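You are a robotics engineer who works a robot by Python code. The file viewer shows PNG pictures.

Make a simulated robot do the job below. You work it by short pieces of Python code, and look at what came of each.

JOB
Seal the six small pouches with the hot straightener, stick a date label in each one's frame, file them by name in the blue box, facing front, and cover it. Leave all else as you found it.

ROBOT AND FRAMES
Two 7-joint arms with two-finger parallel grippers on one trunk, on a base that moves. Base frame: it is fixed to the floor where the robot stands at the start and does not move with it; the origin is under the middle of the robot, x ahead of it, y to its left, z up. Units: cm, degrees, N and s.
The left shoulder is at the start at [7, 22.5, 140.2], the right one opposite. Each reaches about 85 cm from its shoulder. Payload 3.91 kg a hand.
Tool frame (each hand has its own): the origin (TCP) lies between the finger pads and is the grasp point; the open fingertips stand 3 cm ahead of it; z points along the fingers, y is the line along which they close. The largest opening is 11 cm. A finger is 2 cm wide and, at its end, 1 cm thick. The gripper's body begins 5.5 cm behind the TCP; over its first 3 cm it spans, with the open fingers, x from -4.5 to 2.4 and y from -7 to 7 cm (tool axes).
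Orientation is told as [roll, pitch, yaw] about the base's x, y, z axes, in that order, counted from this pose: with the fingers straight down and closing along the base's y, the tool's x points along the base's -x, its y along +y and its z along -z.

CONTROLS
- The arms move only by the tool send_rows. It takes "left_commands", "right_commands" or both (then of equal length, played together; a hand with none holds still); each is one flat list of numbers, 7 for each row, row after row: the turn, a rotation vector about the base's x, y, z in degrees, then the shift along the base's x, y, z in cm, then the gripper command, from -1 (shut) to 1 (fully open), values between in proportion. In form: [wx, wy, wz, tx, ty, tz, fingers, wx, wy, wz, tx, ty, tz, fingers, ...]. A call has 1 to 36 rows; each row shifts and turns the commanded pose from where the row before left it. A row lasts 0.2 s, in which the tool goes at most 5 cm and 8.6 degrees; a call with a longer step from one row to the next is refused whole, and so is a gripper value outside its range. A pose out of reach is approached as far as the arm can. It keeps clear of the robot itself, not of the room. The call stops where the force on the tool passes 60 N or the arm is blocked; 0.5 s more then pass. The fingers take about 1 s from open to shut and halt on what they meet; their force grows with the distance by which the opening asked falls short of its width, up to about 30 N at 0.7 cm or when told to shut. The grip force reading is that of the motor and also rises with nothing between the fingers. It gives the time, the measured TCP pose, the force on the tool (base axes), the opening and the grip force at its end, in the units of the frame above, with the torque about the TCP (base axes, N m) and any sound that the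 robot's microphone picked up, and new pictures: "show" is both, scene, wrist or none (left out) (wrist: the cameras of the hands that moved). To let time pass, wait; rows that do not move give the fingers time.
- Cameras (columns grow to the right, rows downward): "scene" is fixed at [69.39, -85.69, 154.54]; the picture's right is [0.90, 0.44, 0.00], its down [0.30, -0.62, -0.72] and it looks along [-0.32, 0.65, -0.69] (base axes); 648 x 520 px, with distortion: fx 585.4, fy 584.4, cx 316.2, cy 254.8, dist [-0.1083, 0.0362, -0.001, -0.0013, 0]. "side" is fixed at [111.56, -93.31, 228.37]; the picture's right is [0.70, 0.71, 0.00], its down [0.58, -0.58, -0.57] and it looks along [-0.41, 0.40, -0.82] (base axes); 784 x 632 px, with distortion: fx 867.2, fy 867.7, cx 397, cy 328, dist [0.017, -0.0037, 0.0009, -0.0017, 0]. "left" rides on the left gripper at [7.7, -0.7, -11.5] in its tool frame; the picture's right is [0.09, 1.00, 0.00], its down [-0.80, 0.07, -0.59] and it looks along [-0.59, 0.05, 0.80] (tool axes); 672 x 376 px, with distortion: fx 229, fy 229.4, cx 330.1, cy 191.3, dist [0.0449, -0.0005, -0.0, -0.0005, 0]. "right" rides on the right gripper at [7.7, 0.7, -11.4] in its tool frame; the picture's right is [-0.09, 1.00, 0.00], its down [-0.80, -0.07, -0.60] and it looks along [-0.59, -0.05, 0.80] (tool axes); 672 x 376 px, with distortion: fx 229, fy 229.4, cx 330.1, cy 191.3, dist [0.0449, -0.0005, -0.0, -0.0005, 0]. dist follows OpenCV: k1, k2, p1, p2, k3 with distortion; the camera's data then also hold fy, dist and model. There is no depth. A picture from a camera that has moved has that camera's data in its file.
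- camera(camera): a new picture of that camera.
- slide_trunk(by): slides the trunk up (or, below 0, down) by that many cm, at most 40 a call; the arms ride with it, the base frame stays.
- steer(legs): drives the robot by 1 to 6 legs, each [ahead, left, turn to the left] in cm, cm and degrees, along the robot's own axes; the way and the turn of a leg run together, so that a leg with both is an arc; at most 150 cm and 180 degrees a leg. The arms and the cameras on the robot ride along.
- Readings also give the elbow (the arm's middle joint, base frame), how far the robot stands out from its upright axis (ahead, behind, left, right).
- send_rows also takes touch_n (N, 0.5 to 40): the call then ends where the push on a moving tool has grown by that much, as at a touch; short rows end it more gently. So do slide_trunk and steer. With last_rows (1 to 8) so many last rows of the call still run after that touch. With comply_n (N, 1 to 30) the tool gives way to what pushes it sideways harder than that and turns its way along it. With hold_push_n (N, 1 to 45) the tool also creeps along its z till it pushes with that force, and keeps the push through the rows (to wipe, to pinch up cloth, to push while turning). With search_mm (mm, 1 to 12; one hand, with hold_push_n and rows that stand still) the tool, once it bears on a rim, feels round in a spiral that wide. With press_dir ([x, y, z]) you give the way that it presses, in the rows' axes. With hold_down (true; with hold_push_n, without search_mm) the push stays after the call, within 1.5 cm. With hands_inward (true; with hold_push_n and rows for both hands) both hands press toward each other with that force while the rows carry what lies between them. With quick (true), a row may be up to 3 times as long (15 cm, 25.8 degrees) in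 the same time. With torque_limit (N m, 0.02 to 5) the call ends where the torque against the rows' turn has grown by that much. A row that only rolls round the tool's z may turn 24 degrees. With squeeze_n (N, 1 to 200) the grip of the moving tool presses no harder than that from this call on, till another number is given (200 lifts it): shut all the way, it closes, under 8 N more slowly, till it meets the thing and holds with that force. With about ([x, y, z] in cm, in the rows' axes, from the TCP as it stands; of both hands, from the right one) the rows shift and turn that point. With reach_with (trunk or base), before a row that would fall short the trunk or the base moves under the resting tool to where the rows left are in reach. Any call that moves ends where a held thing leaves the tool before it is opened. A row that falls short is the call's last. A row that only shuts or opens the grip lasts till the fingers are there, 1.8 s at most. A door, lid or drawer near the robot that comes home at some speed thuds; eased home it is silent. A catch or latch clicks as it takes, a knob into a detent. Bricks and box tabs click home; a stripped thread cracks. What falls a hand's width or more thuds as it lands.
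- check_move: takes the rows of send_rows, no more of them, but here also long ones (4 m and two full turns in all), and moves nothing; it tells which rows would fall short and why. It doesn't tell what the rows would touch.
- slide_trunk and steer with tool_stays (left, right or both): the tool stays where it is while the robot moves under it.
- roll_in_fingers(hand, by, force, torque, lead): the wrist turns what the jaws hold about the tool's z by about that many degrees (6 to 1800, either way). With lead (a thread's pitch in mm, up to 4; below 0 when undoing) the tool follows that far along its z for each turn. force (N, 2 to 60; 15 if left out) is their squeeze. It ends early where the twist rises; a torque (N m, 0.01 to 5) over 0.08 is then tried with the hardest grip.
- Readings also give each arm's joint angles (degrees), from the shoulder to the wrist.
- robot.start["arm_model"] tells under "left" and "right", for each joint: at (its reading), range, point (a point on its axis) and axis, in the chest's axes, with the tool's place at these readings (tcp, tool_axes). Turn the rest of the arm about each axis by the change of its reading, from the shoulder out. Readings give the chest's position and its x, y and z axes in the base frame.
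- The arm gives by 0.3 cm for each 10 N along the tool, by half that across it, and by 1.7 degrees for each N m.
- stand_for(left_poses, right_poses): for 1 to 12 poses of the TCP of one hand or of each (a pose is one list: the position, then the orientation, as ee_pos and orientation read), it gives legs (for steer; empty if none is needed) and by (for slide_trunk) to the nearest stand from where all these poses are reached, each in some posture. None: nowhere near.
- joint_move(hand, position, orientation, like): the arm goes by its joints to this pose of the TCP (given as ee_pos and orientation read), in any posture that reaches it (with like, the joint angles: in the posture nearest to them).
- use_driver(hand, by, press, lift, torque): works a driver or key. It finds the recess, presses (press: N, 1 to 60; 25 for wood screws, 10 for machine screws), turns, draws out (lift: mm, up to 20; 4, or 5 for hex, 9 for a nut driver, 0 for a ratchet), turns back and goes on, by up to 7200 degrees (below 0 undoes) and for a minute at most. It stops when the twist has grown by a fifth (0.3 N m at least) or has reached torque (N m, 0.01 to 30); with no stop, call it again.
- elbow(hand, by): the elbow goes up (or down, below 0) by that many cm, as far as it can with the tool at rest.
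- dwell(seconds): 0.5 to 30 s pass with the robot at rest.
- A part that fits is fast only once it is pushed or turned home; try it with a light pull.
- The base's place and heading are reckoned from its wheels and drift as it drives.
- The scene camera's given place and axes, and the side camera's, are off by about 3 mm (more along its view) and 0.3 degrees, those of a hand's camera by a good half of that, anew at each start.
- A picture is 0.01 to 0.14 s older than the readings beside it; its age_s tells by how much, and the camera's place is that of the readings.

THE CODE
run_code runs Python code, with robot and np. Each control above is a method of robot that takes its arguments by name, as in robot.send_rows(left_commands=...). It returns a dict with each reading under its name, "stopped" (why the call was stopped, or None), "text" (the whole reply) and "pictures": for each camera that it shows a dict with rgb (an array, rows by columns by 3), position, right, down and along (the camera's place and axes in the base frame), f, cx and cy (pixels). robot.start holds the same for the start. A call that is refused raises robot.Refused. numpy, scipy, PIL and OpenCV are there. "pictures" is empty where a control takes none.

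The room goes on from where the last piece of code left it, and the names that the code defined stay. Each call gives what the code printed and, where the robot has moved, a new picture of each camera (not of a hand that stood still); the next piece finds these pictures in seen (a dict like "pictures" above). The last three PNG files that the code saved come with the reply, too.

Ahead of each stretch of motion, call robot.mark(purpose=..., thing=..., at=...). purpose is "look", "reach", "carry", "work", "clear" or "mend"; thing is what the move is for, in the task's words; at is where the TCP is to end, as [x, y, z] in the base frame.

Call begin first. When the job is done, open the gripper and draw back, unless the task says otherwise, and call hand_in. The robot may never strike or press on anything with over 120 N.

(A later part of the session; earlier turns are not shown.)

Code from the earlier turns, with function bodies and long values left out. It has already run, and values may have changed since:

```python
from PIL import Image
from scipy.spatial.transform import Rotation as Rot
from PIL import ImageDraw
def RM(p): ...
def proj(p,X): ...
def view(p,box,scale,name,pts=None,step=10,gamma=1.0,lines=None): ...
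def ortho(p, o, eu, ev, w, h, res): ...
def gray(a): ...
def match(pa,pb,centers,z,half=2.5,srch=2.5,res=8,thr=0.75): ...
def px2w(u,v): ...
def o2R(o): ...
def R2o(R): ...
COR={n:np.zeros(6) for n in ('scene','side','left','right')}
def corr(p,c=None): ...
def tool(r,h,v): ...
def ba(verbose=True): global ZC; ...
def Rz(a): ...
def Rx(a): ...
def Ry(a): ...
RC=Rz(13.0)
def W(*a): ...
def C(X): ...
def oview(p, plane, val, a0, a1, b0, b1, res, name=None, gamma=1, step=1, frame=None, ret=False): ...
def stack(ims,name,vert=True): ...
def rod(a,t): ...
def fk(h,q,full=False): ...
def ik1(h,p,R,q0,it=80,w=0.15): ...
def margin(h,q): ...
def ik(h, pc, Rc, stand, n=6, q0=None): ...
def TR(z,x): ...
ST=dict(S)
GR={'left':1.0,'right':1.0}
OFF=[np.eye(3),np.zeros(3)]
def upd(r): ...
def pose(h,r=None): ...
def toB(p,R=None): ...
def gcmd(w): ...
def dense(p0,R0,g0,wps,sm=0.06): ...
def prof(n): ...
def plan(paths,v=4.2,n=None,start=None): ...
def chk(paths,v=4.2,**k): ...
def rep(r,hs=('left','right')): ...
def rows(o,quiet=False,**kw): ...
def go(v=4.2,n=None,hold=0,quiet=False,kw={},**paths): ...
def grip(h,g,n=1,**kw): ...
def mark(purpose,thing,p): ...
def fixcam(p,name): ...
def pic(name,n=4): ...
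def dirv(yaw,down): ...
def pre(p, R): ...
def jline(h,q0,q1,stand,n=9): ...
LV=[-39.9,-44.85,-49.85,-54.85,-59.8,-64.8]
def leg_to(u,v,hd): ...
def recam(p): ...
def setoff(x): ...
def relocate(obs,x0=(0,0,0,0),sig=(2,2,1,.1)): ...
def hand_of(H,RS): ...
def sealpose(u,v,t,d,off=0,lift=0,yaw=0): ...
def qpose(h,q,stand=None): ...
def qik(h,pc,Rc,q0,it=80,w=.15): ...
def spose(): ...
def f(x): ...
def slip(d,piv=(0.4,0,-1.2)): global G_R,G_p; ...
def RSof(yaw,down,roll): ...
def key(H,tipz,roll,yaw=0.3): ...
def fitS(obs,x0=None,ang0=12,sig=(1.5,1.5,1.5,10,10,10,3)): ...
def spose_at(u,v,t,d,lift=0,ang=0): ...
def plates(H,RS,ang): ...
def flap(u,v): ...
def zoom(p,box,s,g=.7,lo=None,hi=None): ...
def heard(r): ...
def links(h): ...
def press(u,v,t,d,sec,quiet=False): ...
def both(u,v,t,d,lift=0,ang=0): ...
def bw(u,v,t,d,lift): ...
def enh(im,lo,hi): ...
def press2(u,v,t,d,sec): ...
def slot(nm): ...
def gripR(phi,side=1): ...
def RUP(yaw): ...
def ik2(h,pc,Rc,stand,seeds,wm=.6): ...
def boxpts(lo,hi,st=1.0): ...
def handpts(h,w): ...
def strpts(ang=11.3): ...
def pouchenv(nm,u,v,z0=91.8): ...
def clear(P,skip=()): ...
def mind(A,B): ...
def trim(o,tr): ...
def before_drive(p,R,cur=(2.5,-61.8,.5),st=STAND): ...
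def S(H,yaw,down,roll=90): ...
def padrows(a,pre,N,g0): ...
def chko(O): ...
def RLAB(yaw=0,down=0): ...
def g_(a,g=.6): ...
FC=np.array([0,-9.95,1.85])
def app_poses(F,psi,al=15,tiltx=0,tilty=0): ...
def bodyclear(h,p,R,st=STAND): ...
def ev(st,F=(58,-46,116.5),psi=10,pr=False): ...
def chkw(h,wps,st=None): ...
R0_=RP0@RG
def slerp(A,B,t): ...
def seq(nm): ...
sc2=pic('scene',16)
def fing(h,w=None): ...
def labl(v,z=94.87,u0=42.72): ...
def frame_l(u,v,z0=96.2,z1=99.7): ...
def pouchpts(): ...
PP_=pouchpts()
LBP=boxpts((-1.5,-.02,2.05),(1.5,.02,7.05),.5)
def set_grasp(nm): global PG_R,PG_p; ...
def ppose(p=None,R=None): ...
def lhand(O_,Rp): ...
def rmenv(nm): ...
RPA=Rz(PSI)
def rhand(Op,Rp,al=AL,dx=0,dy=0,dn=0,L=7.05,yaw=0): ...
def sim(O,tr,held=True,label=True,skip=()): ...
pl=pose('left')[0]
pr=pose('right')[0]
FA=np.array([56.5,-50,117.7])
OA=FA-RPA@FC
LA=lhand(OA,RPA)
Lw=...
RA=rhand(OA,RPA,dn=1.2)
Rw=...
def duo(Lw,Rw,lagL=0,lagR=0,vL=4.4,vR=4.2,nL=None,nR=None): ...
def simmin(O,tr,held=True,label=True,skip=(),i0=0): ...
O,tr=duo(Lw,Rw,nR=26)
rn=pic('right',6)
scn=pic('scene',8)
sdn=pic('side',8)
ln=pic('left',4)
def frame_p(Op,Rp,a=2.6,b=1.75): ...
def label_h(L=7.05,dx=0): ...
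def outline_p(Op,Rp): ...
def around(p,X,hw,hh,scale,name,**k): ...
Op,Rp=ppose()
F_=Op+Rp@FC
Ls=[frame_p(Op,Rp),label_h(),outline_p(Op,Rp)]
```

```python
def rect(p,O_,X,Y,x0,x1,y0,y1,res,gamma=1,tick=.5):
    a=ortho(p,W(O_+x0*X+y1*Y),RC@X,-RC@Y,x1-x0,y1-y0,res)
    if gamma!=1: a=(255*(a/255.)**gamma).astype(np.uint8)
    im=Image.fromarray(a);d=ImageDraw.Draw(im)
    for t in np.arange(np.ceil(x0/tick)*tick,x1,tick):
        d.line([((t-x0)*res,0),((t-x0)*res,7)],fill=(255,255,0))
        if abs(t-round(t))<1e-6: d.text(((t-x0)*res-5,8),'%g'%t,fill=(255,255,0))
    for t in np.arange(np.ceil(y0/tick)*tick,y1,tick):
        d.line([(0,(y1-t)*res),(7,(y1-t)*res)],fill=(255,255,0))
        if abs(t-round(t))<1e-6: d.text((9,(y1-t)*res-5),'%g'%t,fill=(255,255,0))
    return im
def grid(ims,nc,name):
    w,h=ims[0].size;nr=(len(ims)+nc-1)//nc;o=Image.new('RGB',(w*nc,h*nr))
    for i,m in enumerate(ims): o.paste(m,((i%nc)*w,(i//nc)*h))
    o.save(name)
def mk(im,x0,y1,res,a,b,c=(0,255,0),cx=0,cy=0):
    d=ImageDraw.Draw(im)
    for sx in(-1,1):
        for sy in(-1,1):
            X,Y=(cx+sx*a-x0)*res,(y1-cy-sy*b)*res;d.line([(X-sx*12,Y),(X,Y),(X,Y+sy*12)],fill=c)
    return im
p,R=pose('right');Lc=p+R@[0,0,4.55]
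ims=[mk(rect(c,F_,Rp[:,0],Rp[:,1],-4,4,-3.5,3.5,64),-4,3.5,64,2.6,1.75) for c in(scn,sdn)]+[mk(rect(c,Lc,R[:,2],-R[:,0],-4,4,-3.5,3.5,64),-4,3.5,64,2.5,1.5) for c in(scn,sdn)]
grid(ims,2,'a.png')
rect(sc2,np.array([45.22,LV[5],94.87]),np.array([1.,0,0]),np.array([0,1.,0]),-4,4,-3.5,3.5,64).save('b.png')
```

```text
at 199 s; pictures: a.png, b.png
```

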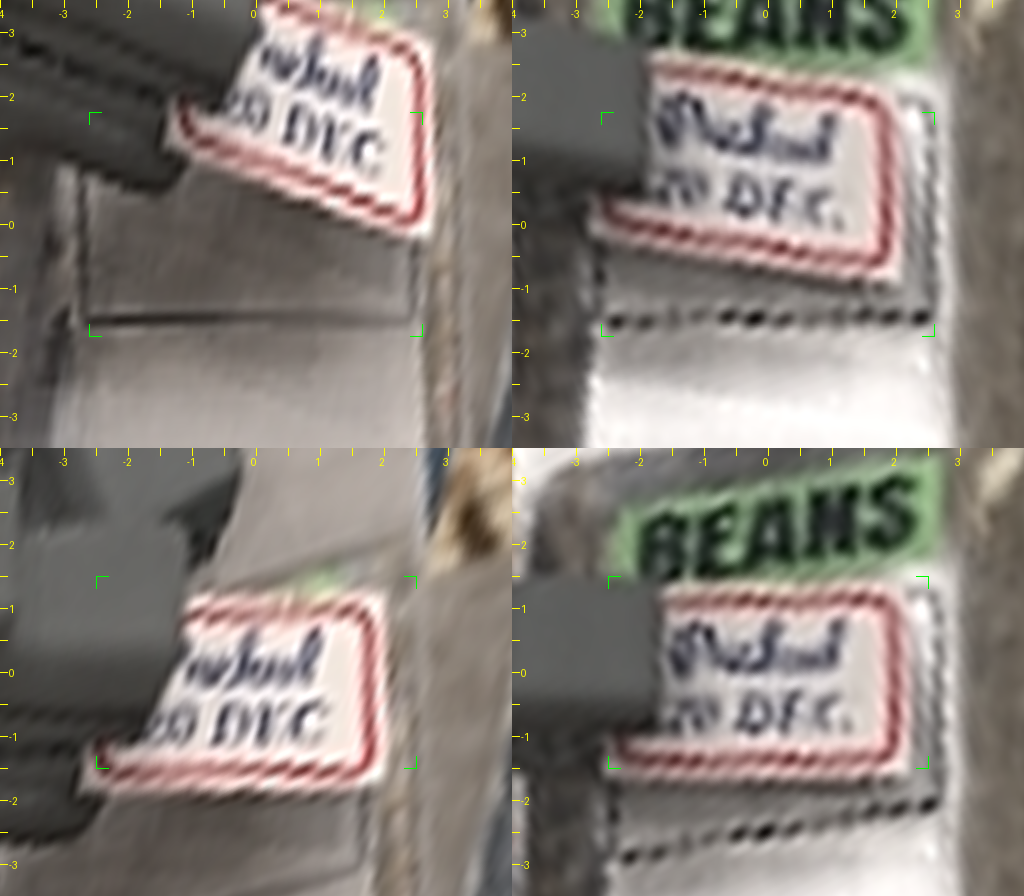

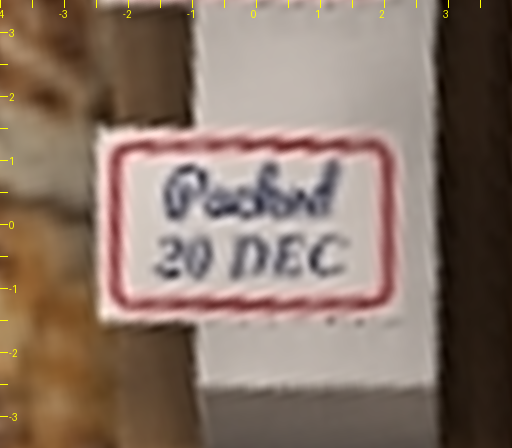

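```python
AL=22;LL=6.84
Op,Rp=ppose()
RA=rhand(Op,Rp,AL,dx=-.125,dy=.3,dn=.27,L=LL)
mark('work','stick a date label in the frame of the BEANS pouch',RA[0])
r=go(right=[(RA[0],RA[1],-1)],n=4)
def look_app(name='a.png',n=6,lab=True):
    global rn,scn,sdn,ln
    rn=pic('right',n);scn=pic('scene',n);sdn=pic('side',n);ln=pic('left',3)
    Op,Rp=ppose();F_=Op+Rp@FC
    ims=[mk(rect(c,F_,Rp[:,0],Rp[:,1],-4,4,-3.5,3.5,64),-4,3.5,64,2.6,1.7,cy=.24) for c in(scn,sdn)]
    ims.append(Image.fromarray(g_(rn['rgb'][95:180,295:370],.75)).rotate(-90,expand=True).resize((512,448),Image.BICUBIC))
    ims.append(Image.fromarray(g_(ln['rgb'][20:180,235:375],.75)).rotate(-90,expand=True).resize((512,448),Image.BICUBIC))
    grid(ims,2,name)
    p,R=pose('right');print('label far edge in frame coords',Rp.T@(p+LL*R[:,2]-F_),'F',F_)
look_app()
```

```text
right p [ 52.62 -50.64 120.5 ] z [ 0.91  0.19 -0.37] x [ 0.2  -0.98  0.  ] w 0.02 gf 28.2 F [-0.39  0.09 -0.3 ] M [0.02 0.01 0.03] q [  8.  25. -25. 129. -34. -43. -46.]
time: 199.9 | right joints allow a turn about the tool's z of: [100.0, -150.0] | stopped: None
label far edge in frame coords [2.32 0.06 0.16] F [ 56.59 -49.88 117.81]
at 200 s; pictures: scene, right, side, a.png
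```

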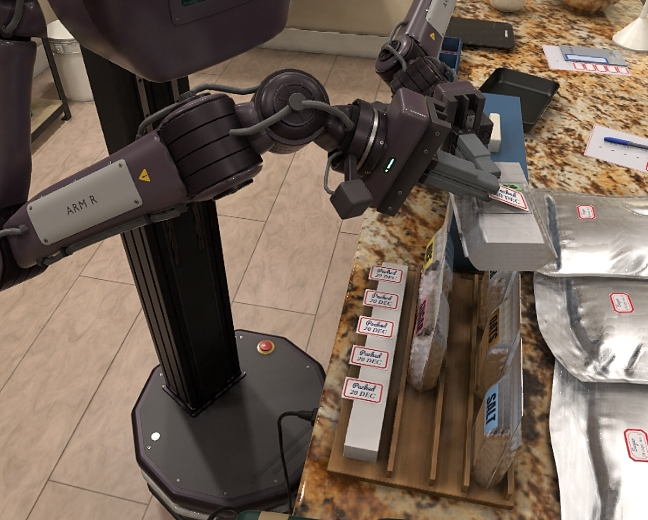

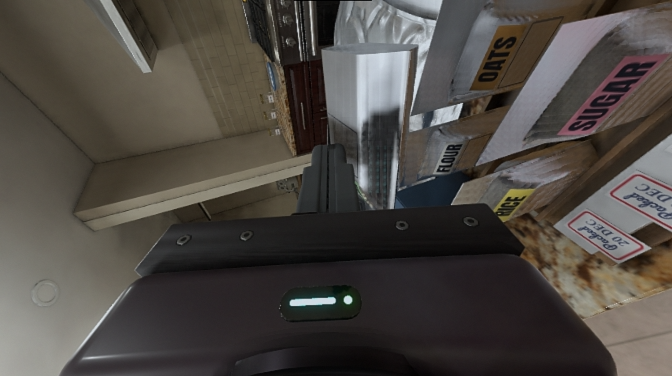

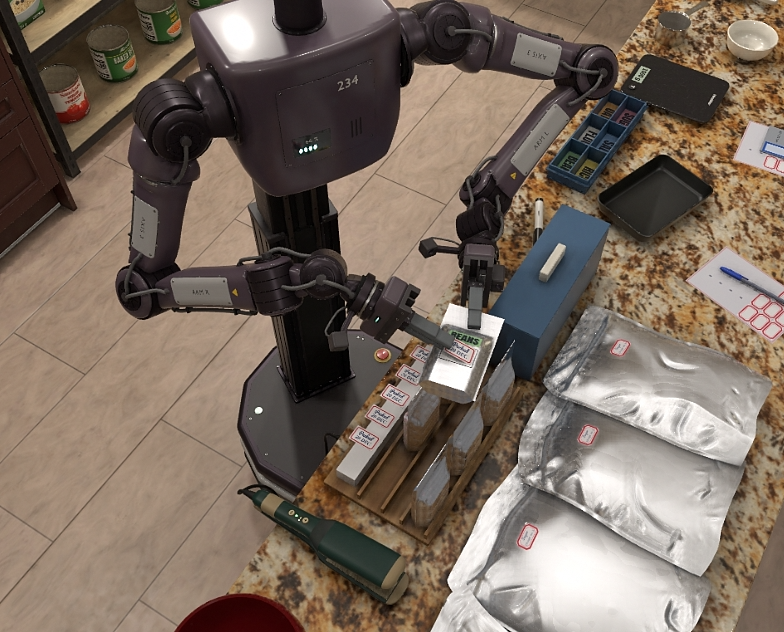

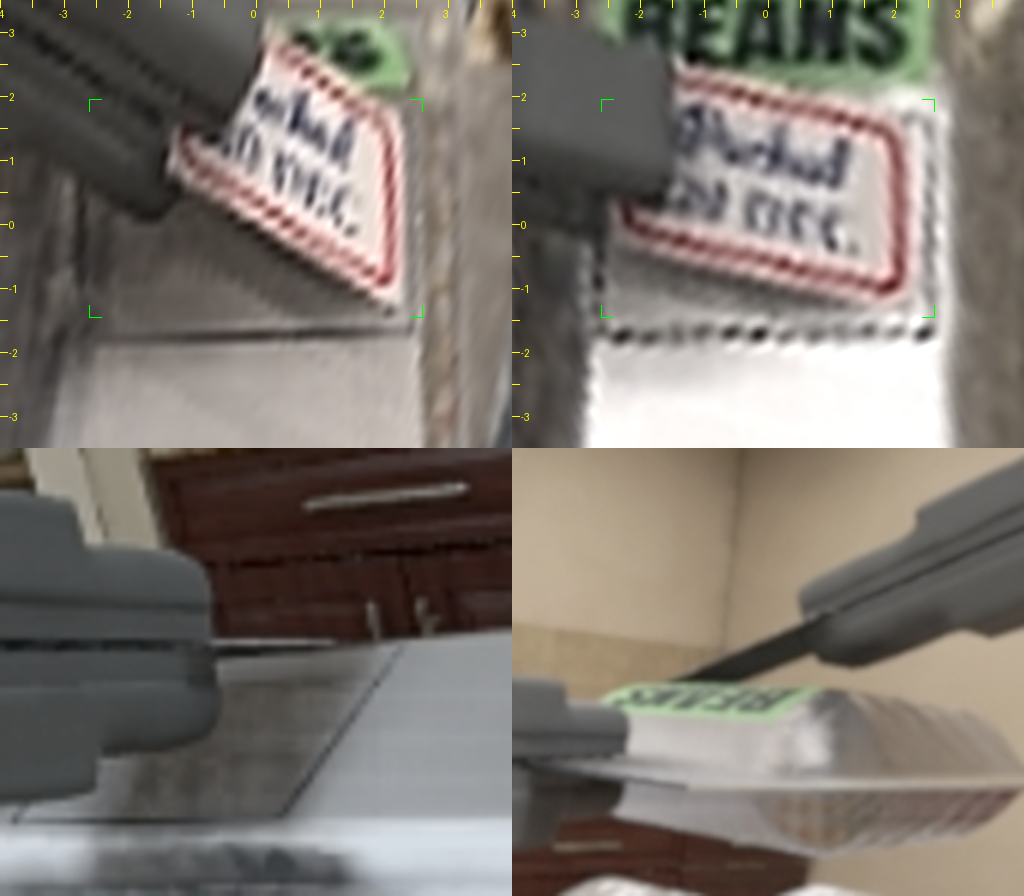

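```python
LOG=[]
_upd0=upd
def upd(r):
    _upd0(r)
    if 'left_ee_pos' in r: LOG.append({k:r[k] for k in r if k.endswith(('ee_pos','orientation','joint angles')) or k in('time','chest position','chest axes')})
    return r
B_=OFF[0].T@RC
def step(h,d=(0,0,0),w=(0,0,0),g=None,n=1):
    return np.tile(np.r_[B_@np.array(w,float)/n,B_@np.array(d,float)/n,GR[h] if g is None else g],(n,1))
r=rows({'right':np.r_[step('right',Rp@[.1,-.05,0],g=gcmd(.6)),step('right',g=gcmd(.6))]})
look_app()
print(ST['right_joint angles'],ST['right_ee_pos'])
```

```text
right p [ 52.82 -50.49 120.57] z [ 0.91  0.19 -0.37] x [ 0.2  -0.98 -0.  ] w 0.59 gf 0.0 F [-0.49 -1.22  0.5 ] M [0.02 0.01 0.  ] q [  8.  25. -25. 129. -35. -44. -45.]
time: 200.6 | right joints allow a turn about the tool's z of: [100.0, -150.0] | stopped: None
label far edge in frame coords [2.55 0.15 0.22] F [ 56.57 -49.87 117.81]
[7.8, 24.8, -24.7, 128.7, -34.8, -43.5, -45.2] [63.14, -37.4, 120.63]
at 201 s; pictures: scene, right, side, a.png
```

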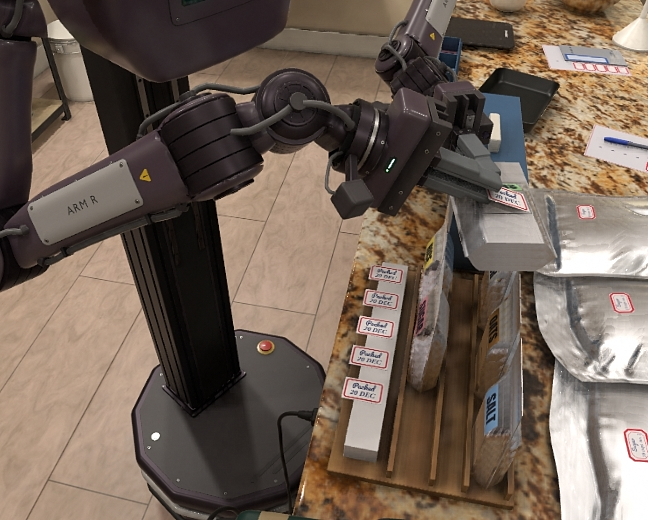

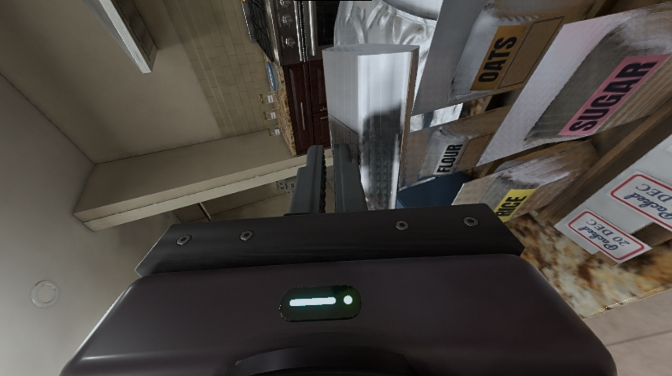

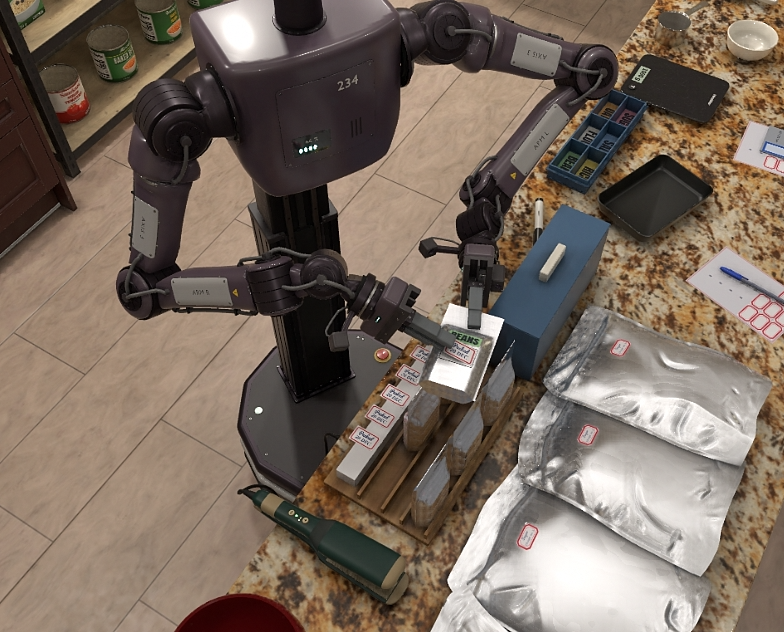

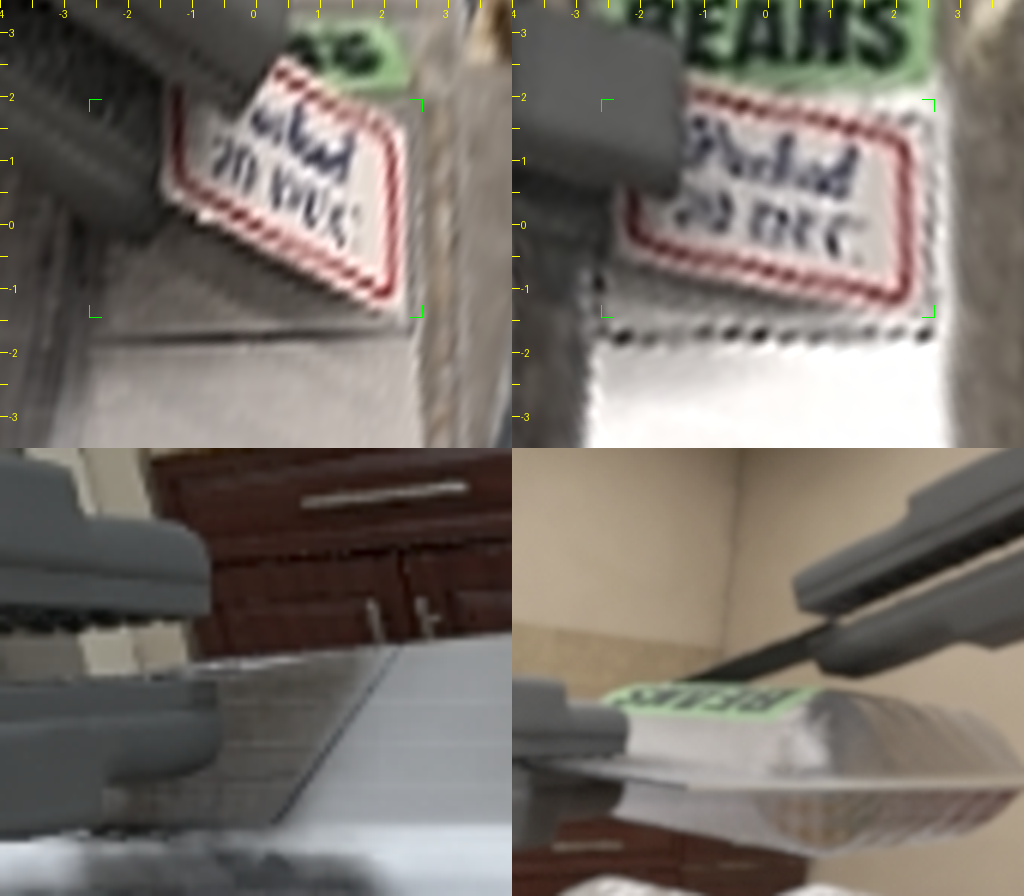

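```python
r=rows({'right':step('right',Rp@[-.5,0,0],n=1)})
look_app()
```

```text
right p [ 52.25 -50.64 120.68] z [ 0.91  0.19 -0.37] x [ 0.2  -0.98 -0.  ] w 0.59 gf 0.1 F [-0.64 -0.57 -1.2 ] M [ 0.    0.02 -0.01] q [  7.  25. -24. 130. -35. -43. -45.]
time: 201.2 | right joints allow a turn about the tool's z of: [110.0, -150.0] | stopped: None
label far edge in frame coords [1.98 0.1  0.3 ] F [ 56.55 -49.86 117.83]
at 201 s; pictures: scene, right, side, a.png
```

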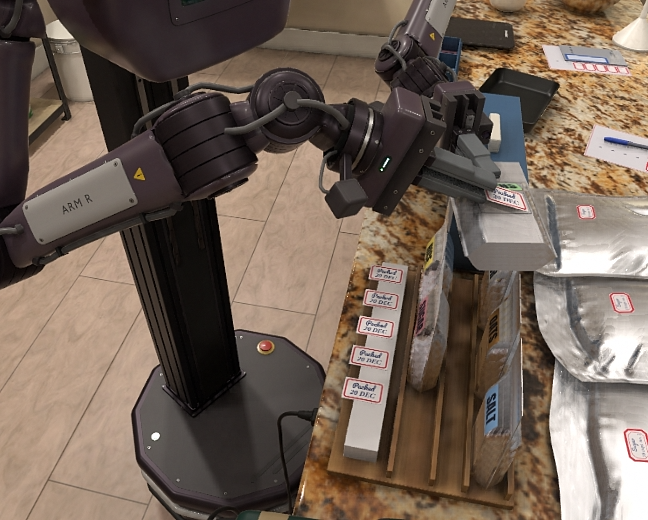

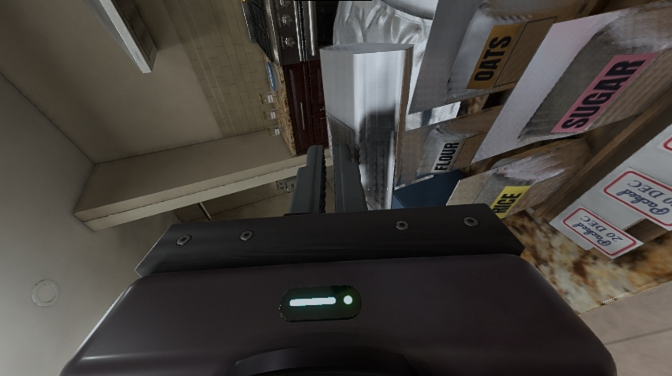

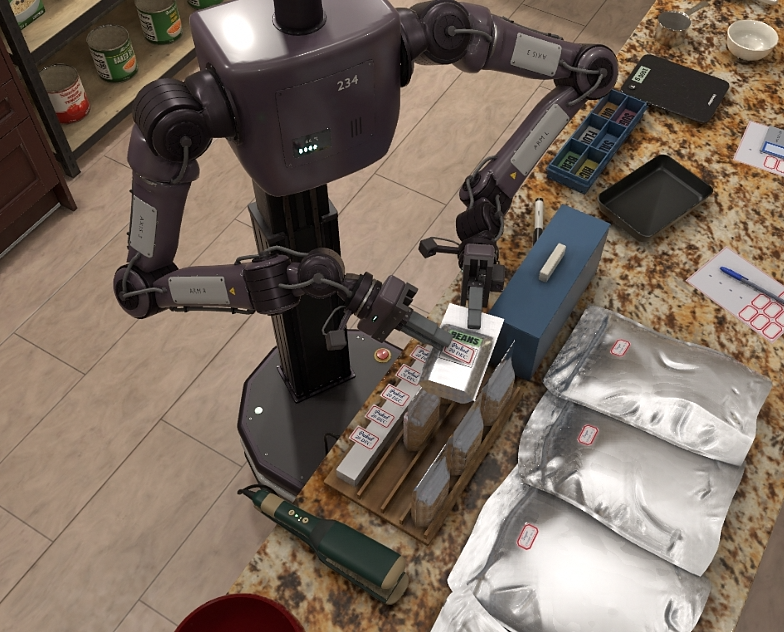

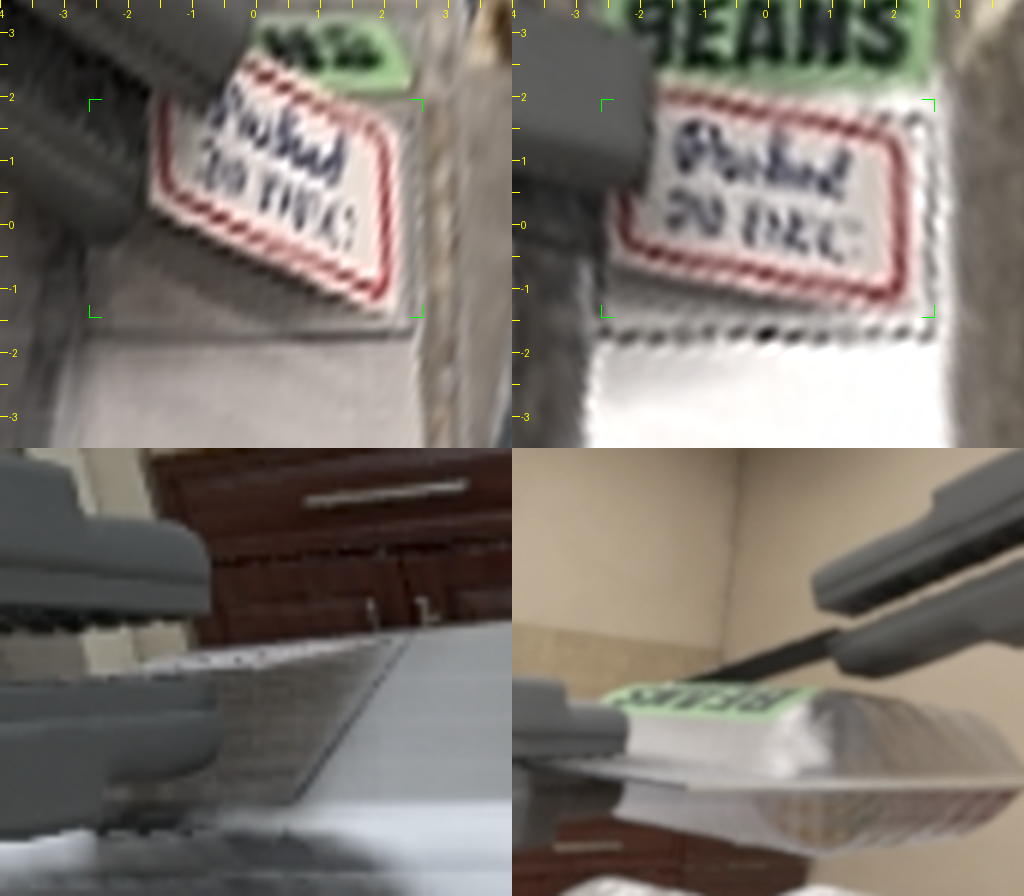

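```python
r=rows({'right':step('right',Rp@[-1.6,0,-.15],n=2)})
look_app()
```

```text
right p [ 50.72 -51.   120.5 ] z [ 0.91  0.19 -0.37] x [ 0.21 -0.98  0.  ] w 0.59 gf 0.1 F [-0.52  0.43  0.1 ] M [-0.03 -0.03 -0.02] q [  4.  28. -22. 132. -35. -42. -44.]
time: 202.0 | right joints allow a turn about the tool's z of: [120.0, -150.0] | stopped: None
label far edge in frame coords [0.42 0.09 0.14] F [ 56.54 -49.87 117.81]
at 202 s; pictures: scene, right, side, a.png
```

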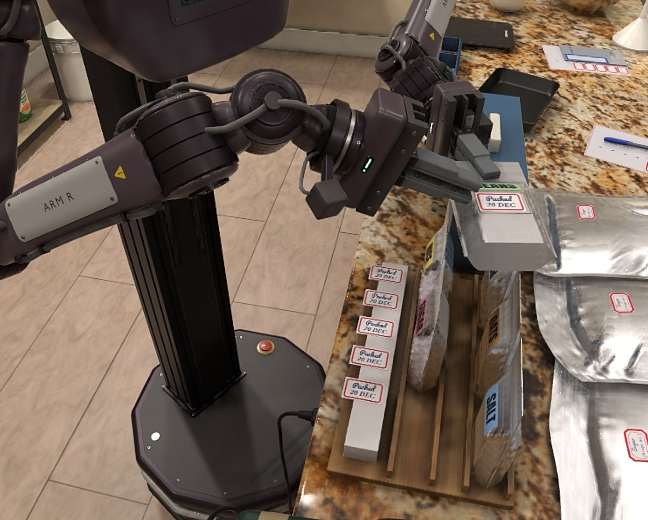

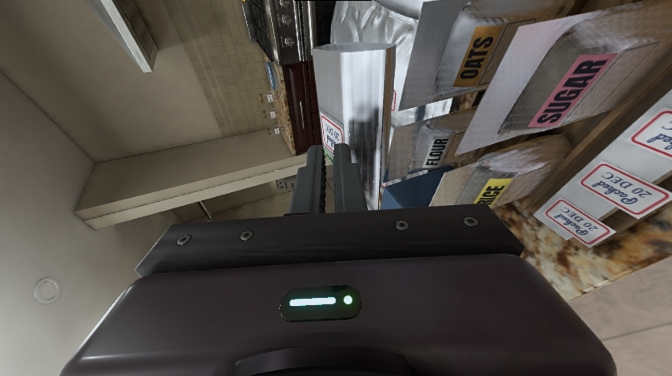

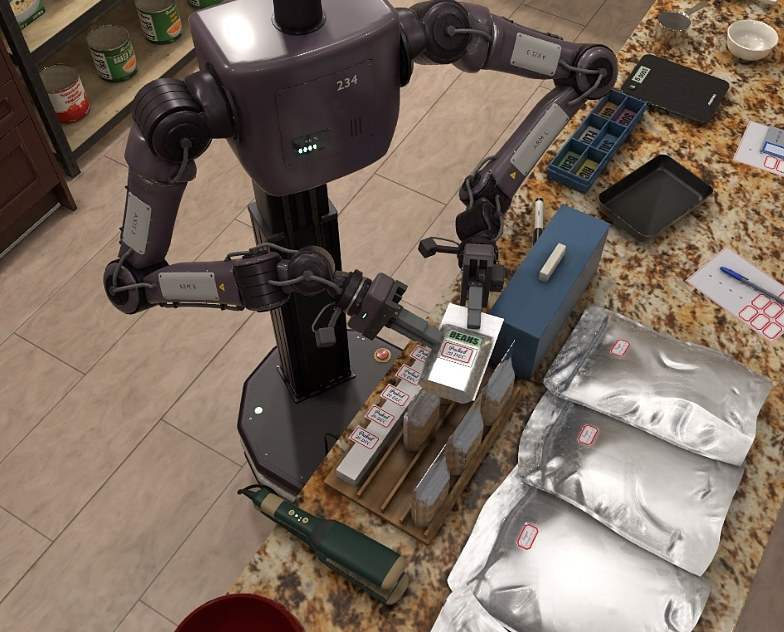

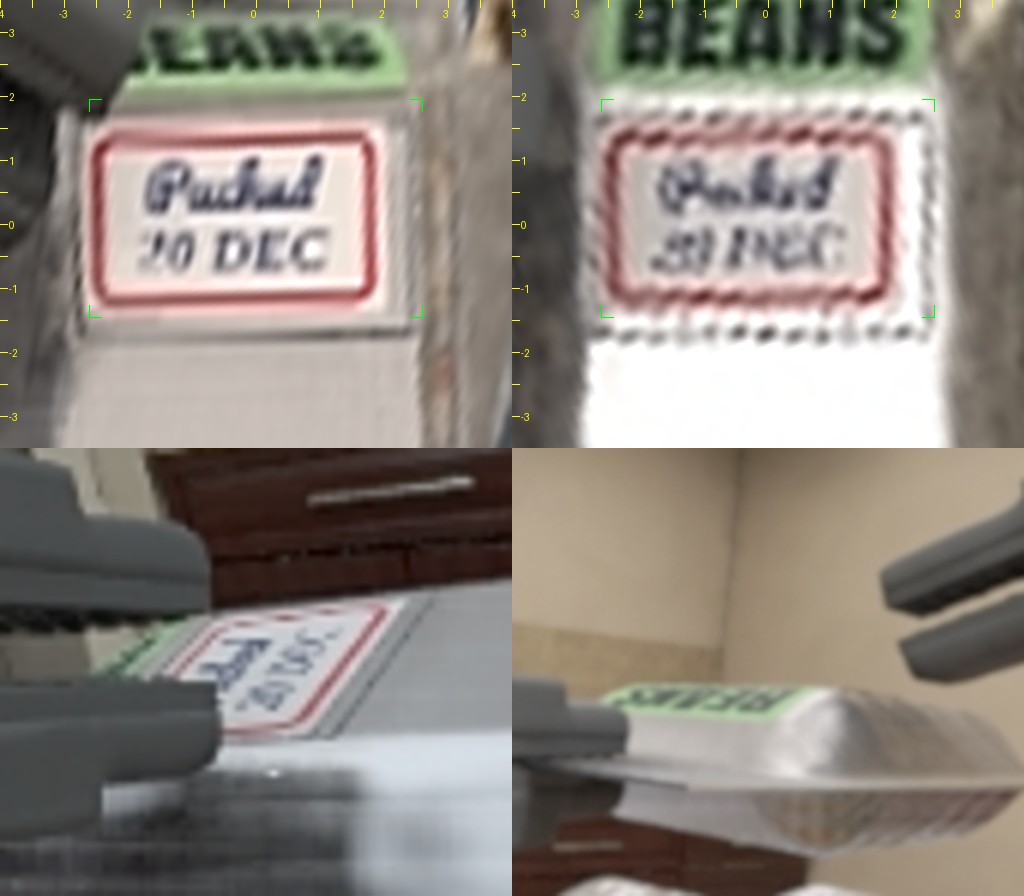

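```python
for h,c in(('right',rn),('left',ln)):
    o=c['raw']['odo'];R=o2R(ST[h+'_orientation']);print(h,R.T@(np.array(o['position'])-ST[h+'_ee_pos']),R.T@np.array(o['along']))
print(COR)
for L in LOG:
    for h in('left','right'):
        p_,R_=fk(h,np.array(L[h+'_joint angles']));Bc=np.array(L['chest axes']).T
        print(h,L['time'],np.array(L[h+'_ee_pos']),(Bc@p_+L['chest position']),end='  ')
    print(L['chest position'])
```

```text
right [  7.75   0.68 -11.41] [-0.59 -0.05  0.8 ]
left [  7.94  -0.65 -11.42] [-0.59  0.05  0.8 ]
{'scene': array([-0.33, -0.09,  0.08, -0.02,  0.13,  0.17]), 'side': array([-0.02,  0.13,  0.  ,  0.01,  0.16,  0.18]), 'left': array([ 0.05, -0.42, -0.07, -0.15,  0.08, -0.22]), 'right': array([-0.31, -0.19,  0.06,  0.12,  0.05, -0.02])}
left 200.6 [ 62.65 -27.44 116.03] [ 62.35 -27.3  116.17]  right 200.6 [ 63.14 -37.4  120.63] [ 62.82 -37.22 120.76]  [17.22, -23.95, 140.1]
left 201.2 [ 62.63 -27.44 116.05] [ 62.37 -27.28 116.12]  right 201.2 [ 62.62 -37.68 120.74] [ 62.33 -37.41 120.77]  [17.18, -23.96, 140.1]
left 202.0 [ 62.62 -27.45 116.03] [ 62.32 -27.34 116.15]  right 202.0 [ 61.21 -38.37 120.56] [ 60.9  -38.06 120.63]  [17.16, -23.96, 140.1]
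at 202 s; pictures: none, as the robot has not moved
```

```python
def meas(h): return np.array(ST[h+'_ee_pos'],float),o2R(ST[h+'_orientation'])
EST={h:meas(h) for h in('left','right')}
EST['left']=(EST['left'][0]-RC@np.array([-.03,.06,.03]),EST['left'][1])
def pose(h,r=None):
    p,R=EST[h] if r is None else (np.array(r[h+'_ee_pos']),o2R(r[h+'_orientation']))
    return RC.T@(OFF[0]@p+OFF[1]),RC.T@OFF[0]@R
def rows(o,quiet=False,K=.25,**kw):
    n=len(next(iter(o.values())))
    for i in range(0,n,36):
        r=upd(robot.send_rows(**{h+'_commands':[float(x) for x in a[i:i+36].ravel()] for h,a in o.items()},**kw))
        for h in EST:
            p,R=EST[h]
            if h in o:
                for a in o[h][i:i+36]: p=p+a[3:6];R=Rot.from_rotvec(np.radians(a[:3])).as_matrix()@R
            pm,Rm=meas(h);dr=Rot.from_matrix(Rm@R.T).as_rotvec()
            k=1 if (h in o and (r['stopped'] or 'hold_push_n' in kw or 'comply_n' in kw)) or np.linalg.norm(pm-p)>.7 or np.linalg.norm(dr)>.035 else K
            if k==1 and not r['stopped'] and not kw: print('!! off by',h,(pm-p).round(2),np.degrees(dr).round(1))
            EST[h]=(p+k*(pm-p),Rot.from_rotvec(k*dr).as_matrix()@R)
        if r['stopped']: break
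    for h,a in o.items(): GR[h]=float(a[-1,6])
    if not quiet or r['stopped']: rep(r,list(o))
    return r
def rp(X,N,al,w,Y=0):
    Op,Rp=ppose();return (Op+Rp@np.array([X,FC[1]+.1+Y,N]),Rp@RLAB(0,al),gcmd(w))
Op,Rp=ppose();p,R=pose('right');print(Rp.T@(p-Op))
Rw=[rp(-7.4,3.4,16,2.4),rp(-8.2,1.2,5,4.6),rp(-7,.15,0,5.3),rp(-4,.05,0,5.3),rp(-.9,.05,0,5.3)]
O,tr=plan({'right':Rw},3.4)
simmin(O,tr,label=False);chko(O)
```

```text
[-5.95 -9.79  4.54]
P [6.2, 6.2, 6.2, 6.2, 6.2, 6.2, 6.2, 6.2, 6.2, 6.2] (6.2, 'OATS_f')
left [2.5, 2.5, 2.5, 2.5, 2.5, 2.5, 2.5, 2.5, 2.5, 2.5] (2.5, 'RICE_f')
right [10.1, 9.8, 8.9, 7.8, 6.5, 5.2, 4.1, 3.9, 3.2, 2.7] (2.7, 'SUGAR_f')
LR [0.8, 1.1, 0.4, 0.6, 0.8, 1.4, 0.7, 0.8, 0.8, 0.8]
every row is in reach
at 202 s; pictures: scene, side
```

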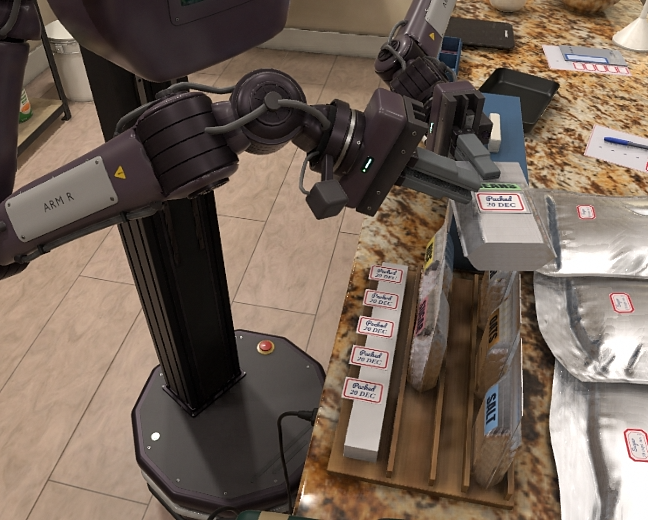

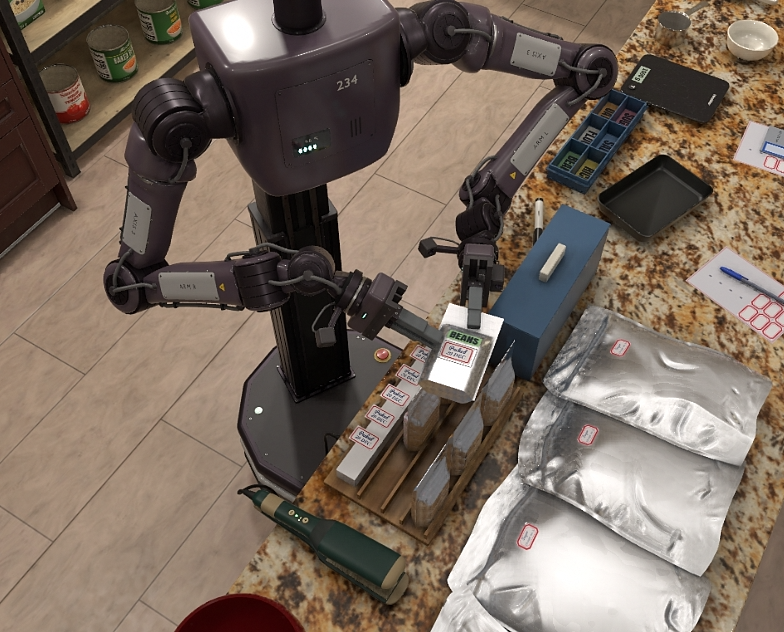

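```python
O,tr=plan({'right':[rp(-7.9,3.5,16,2.6),rp(-8.6,1.4,6,5.3),rp(-8.3,.1,0,5.3)]},3.8)
simmin(O,tr,label=False)
r=rows(O,quiet=True);print(ST['right_grip_width'])
r=go(right=[rp(-.9,.05,0,5.3)],n=4)
look_app()
```

```text
P [6.2, 6.2, 6.2, 6.2, 6.2] (6.2, 'OATS_f')
left [2.5, 2.5, 2.5, 2.5, 2.5] (2.5, 'RICE_f')
right [9.6, 9.0, 7.1, 5.3, 4.5] (4.5, 'SUGAR_f')
LR [0.9, 0.8, 1.3, 1.7, 2.1]
5.3
right p [ 55.68 -50.03 115.94] z [ 0.98  0.21 -0.  ] x [ 0.21 -0.98 -0.  ] w 5.3 gf 0.1 F [-0.02 -0.1  -0.1 ] M [ 0.01 -0.   -0.01] q [ -4.  18. -29. 114. -11.  -9. -74.]
time: 204.5 | right joints allow a turn about the tool's z of: [120.0, -120.0] | stopped: None
label far edge in frame coords [ 5.95  0.07 -1.86] F [ 56.57 -49.9  117.79]
at 204 s; pictures: scene, right, side, a.png
```

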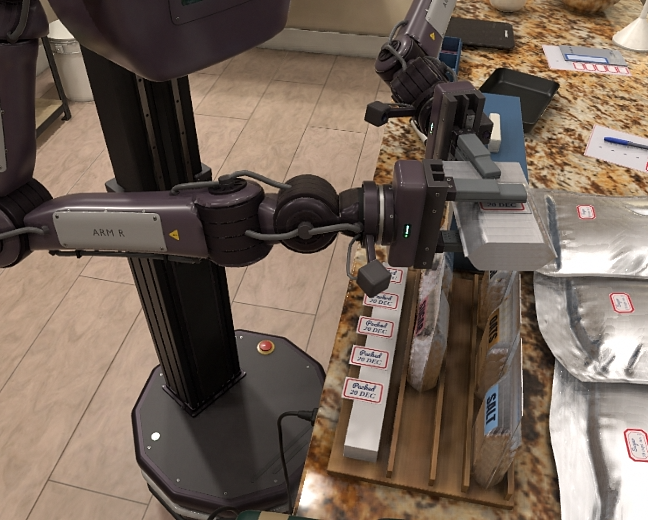

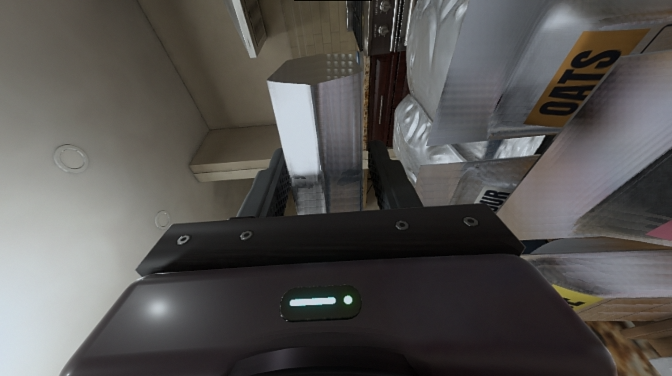

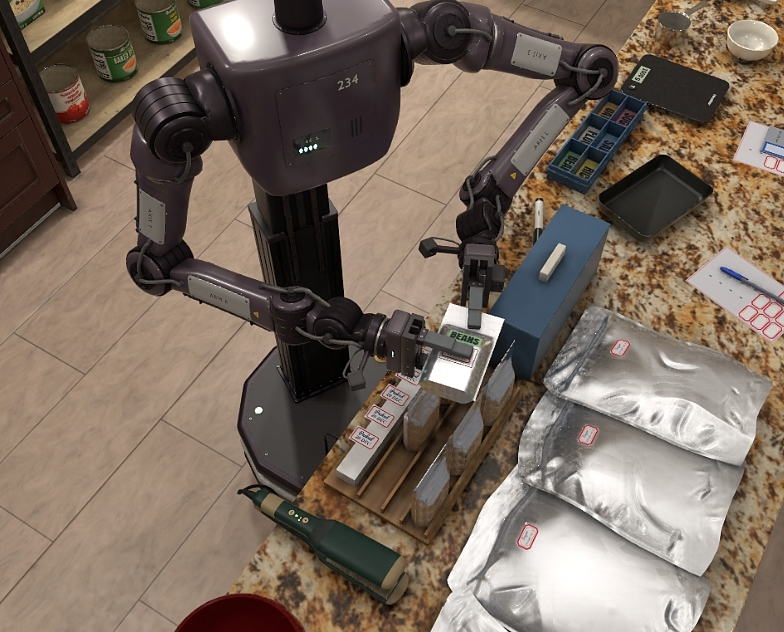

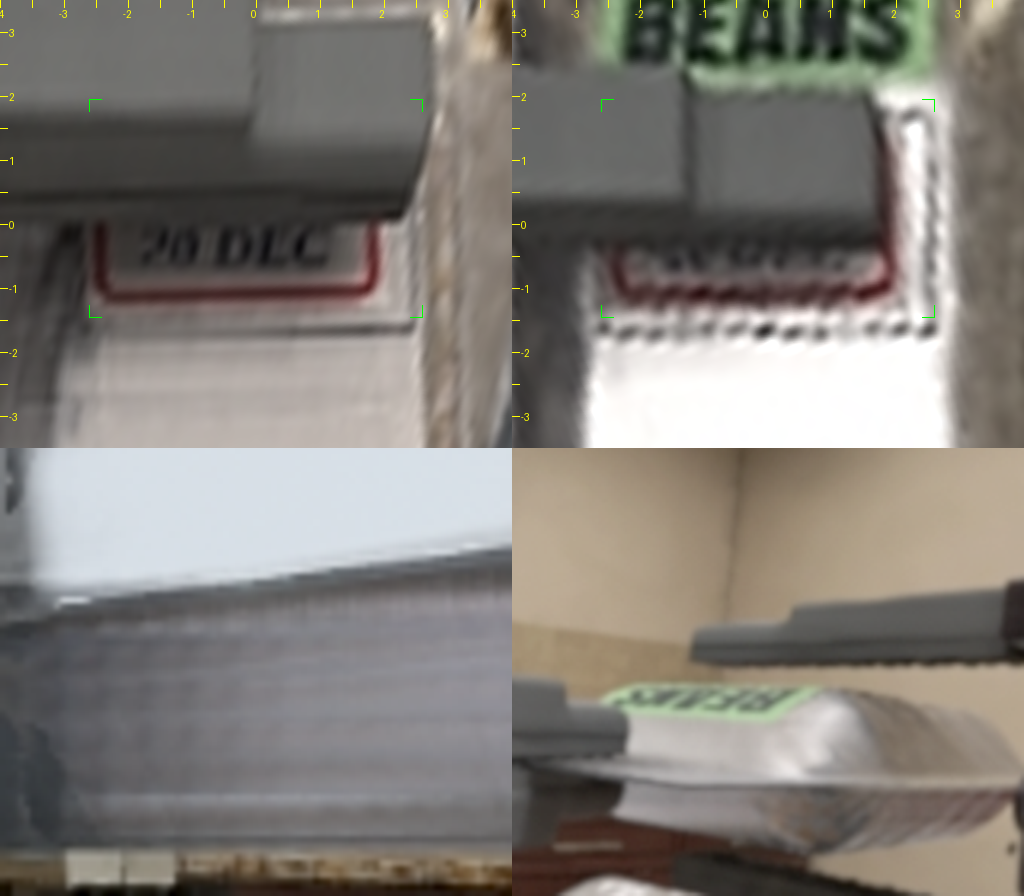

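```python
Op,Rp=ppose()
mark('work','centre and press the date label on the BEANS pouch',pose('right')[0])
r=rows({'right':np.r_[step('right',Rp@[0,0,-.7]),step('right',Rp@[0,0,-.25]),step('right',n=2)]})
print(RC.T@ST['left_ft_force'],RC.T@ST['left_moment'])
r=rows({'right':np.r_[step('right',Rp@[.25,-.05,0]),step('right'),step('right',Rp@[0,0,.95])]})
look_app()
```

```text
right p [ 55.67 -50.05 115.01] z [ 0.98  0.21 -0.  ] x [ 0.21 -0.98 -0.  ] w 5.38 gf 1.1 F [ 0.02 -1.24  3.  ] M [ 0.07 -0.01  0.02] q [ -4.  19. -29. 113. -10.  -8. -74.]
time: 205.3 | right joints allow a turn about the tool's z of: [120.0, -120.0] | stopped: None
[ 0.05  1.12 -4.9 ] [0.43 0.13 0.07]
right p [ 55.94 -50.05 115.93] z [ 0.98  0.21 -0.01] x [ 0.21 -0.98 -0.  ] w 5.33 gf 0.1 F [-0.37  0.19  0.3 ] M [-0.01 -0.02  0.03] q [ -3.  18. -29. 114. -11.  -9. -74.]
time: 206.3 | right joints allow a turn about the tool's z of: [120.0, -120.0] | stopped: None
label far edge in frame coords [ 6.21  0.   -1.87] F [ 56.55 -49.9  117.78]
at 206 s; pictures: scene, side, a.png
```

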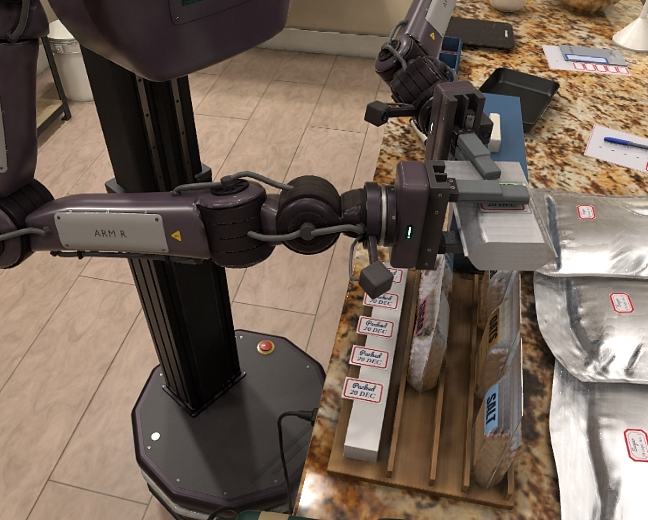

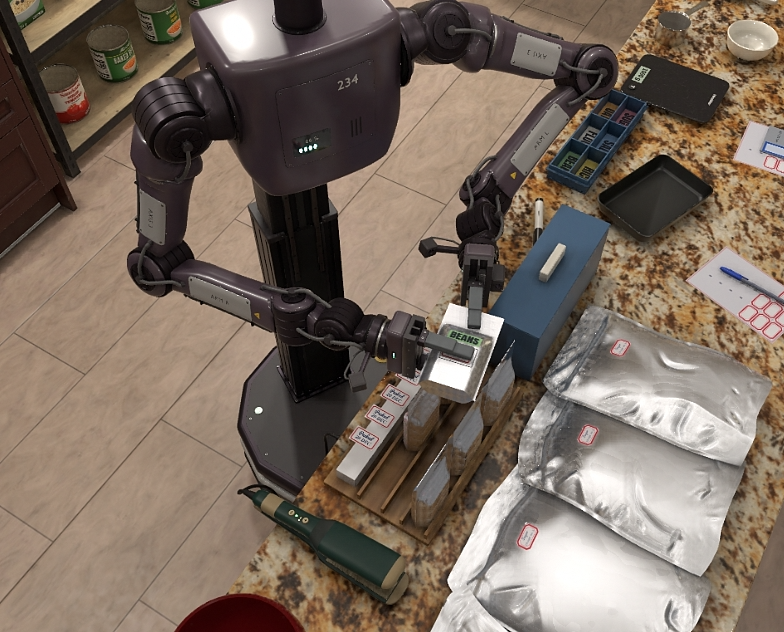

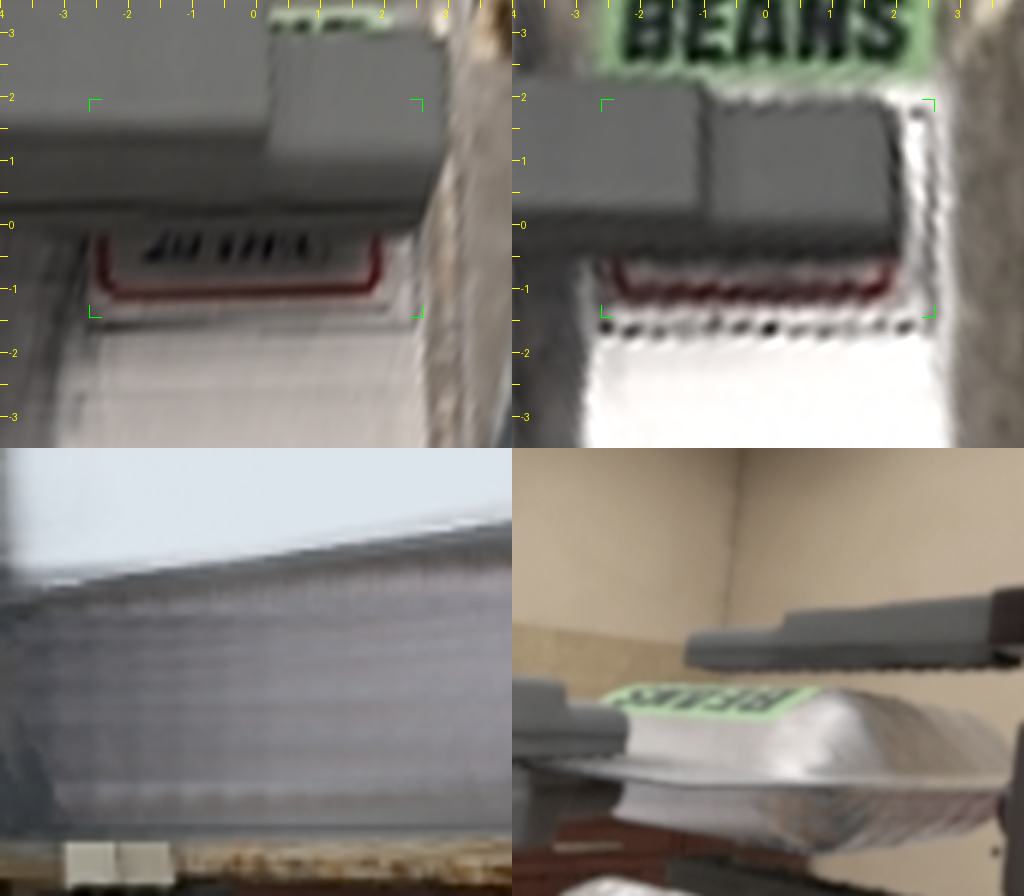

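```python
r=rows({'right':step('right',Rp@[0,0,.05],g=-1)},squeeze_n=10)
r=upd(robot.dwell(seconds=.8));print(ST['right_grip_width'],ST['right_gripper_force'],RC.T@ST['left_ft_force'],RC.T@ST['left_moment'],heard(r))
r=rows({'right':step('right',g=gcmd(5.3))},squeeze_n=200)
mark('clear','BEANS pouch, label pressed',rp(-9.5,.1,0,5.3)[0])
r=go(right=[rp(-9.5,.1,0,5.3)],n=4)
look_app()
```

```text
right p [ 55.96 -50.06 115.97] z [ 0.98  0.21 -0.01] x [ 0.21 -0.98 -0.  ] w 3.8 gf 10.8 F [-0.59  0.55  0.  ] M [ 0.04 -0.06  0.04] q [ -3.  18. -29. 114. -11.  -9. -74.]
time: 208.4 | right joints allow a turn about the tool's z of: [120.0, -120.0] | stopped: None
3.8 9.7 [ 0.72 -0.88 -2.7 ] [0.19 0.1  0.03] []
right p [ 55.96 -50.01 115.98] z [ 0.98  0.21 -0.01] x [ 0.21 -0.98 -0.  ] w 5.33 gf 0.0 F [-0.21  0.87 -0.5 ] M [ 0.   -0.03 -0.02] q [ -3.  18. -29. 114. -11.  -9. -74.]
time: 210.2 | right joints allow a turn about the tool's z of: [120.0, -120.0] | stopped: None
right p [ 47.27 -51.83 116.12] z [ 0.98  0.21 -0.  ] x [ 0.21 -0.98 -0.  ] w 5.33 gf 0.0 F [ 0.44 -0.31 -0.1 ] M [-0.02  0.   -0.02] q [-19.  30. -22. 127.  -9.  -4. -71.]
time: 211.4 | right joints allow a turn about the tool's z of: [220.0, -110.0] | stopped: None
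label far edge in frame coords [-2.65  0.12 -1.73] F [ 56.59 -49.98 117.81]
at 211 s; pictures: scene, right, side, a.png
```

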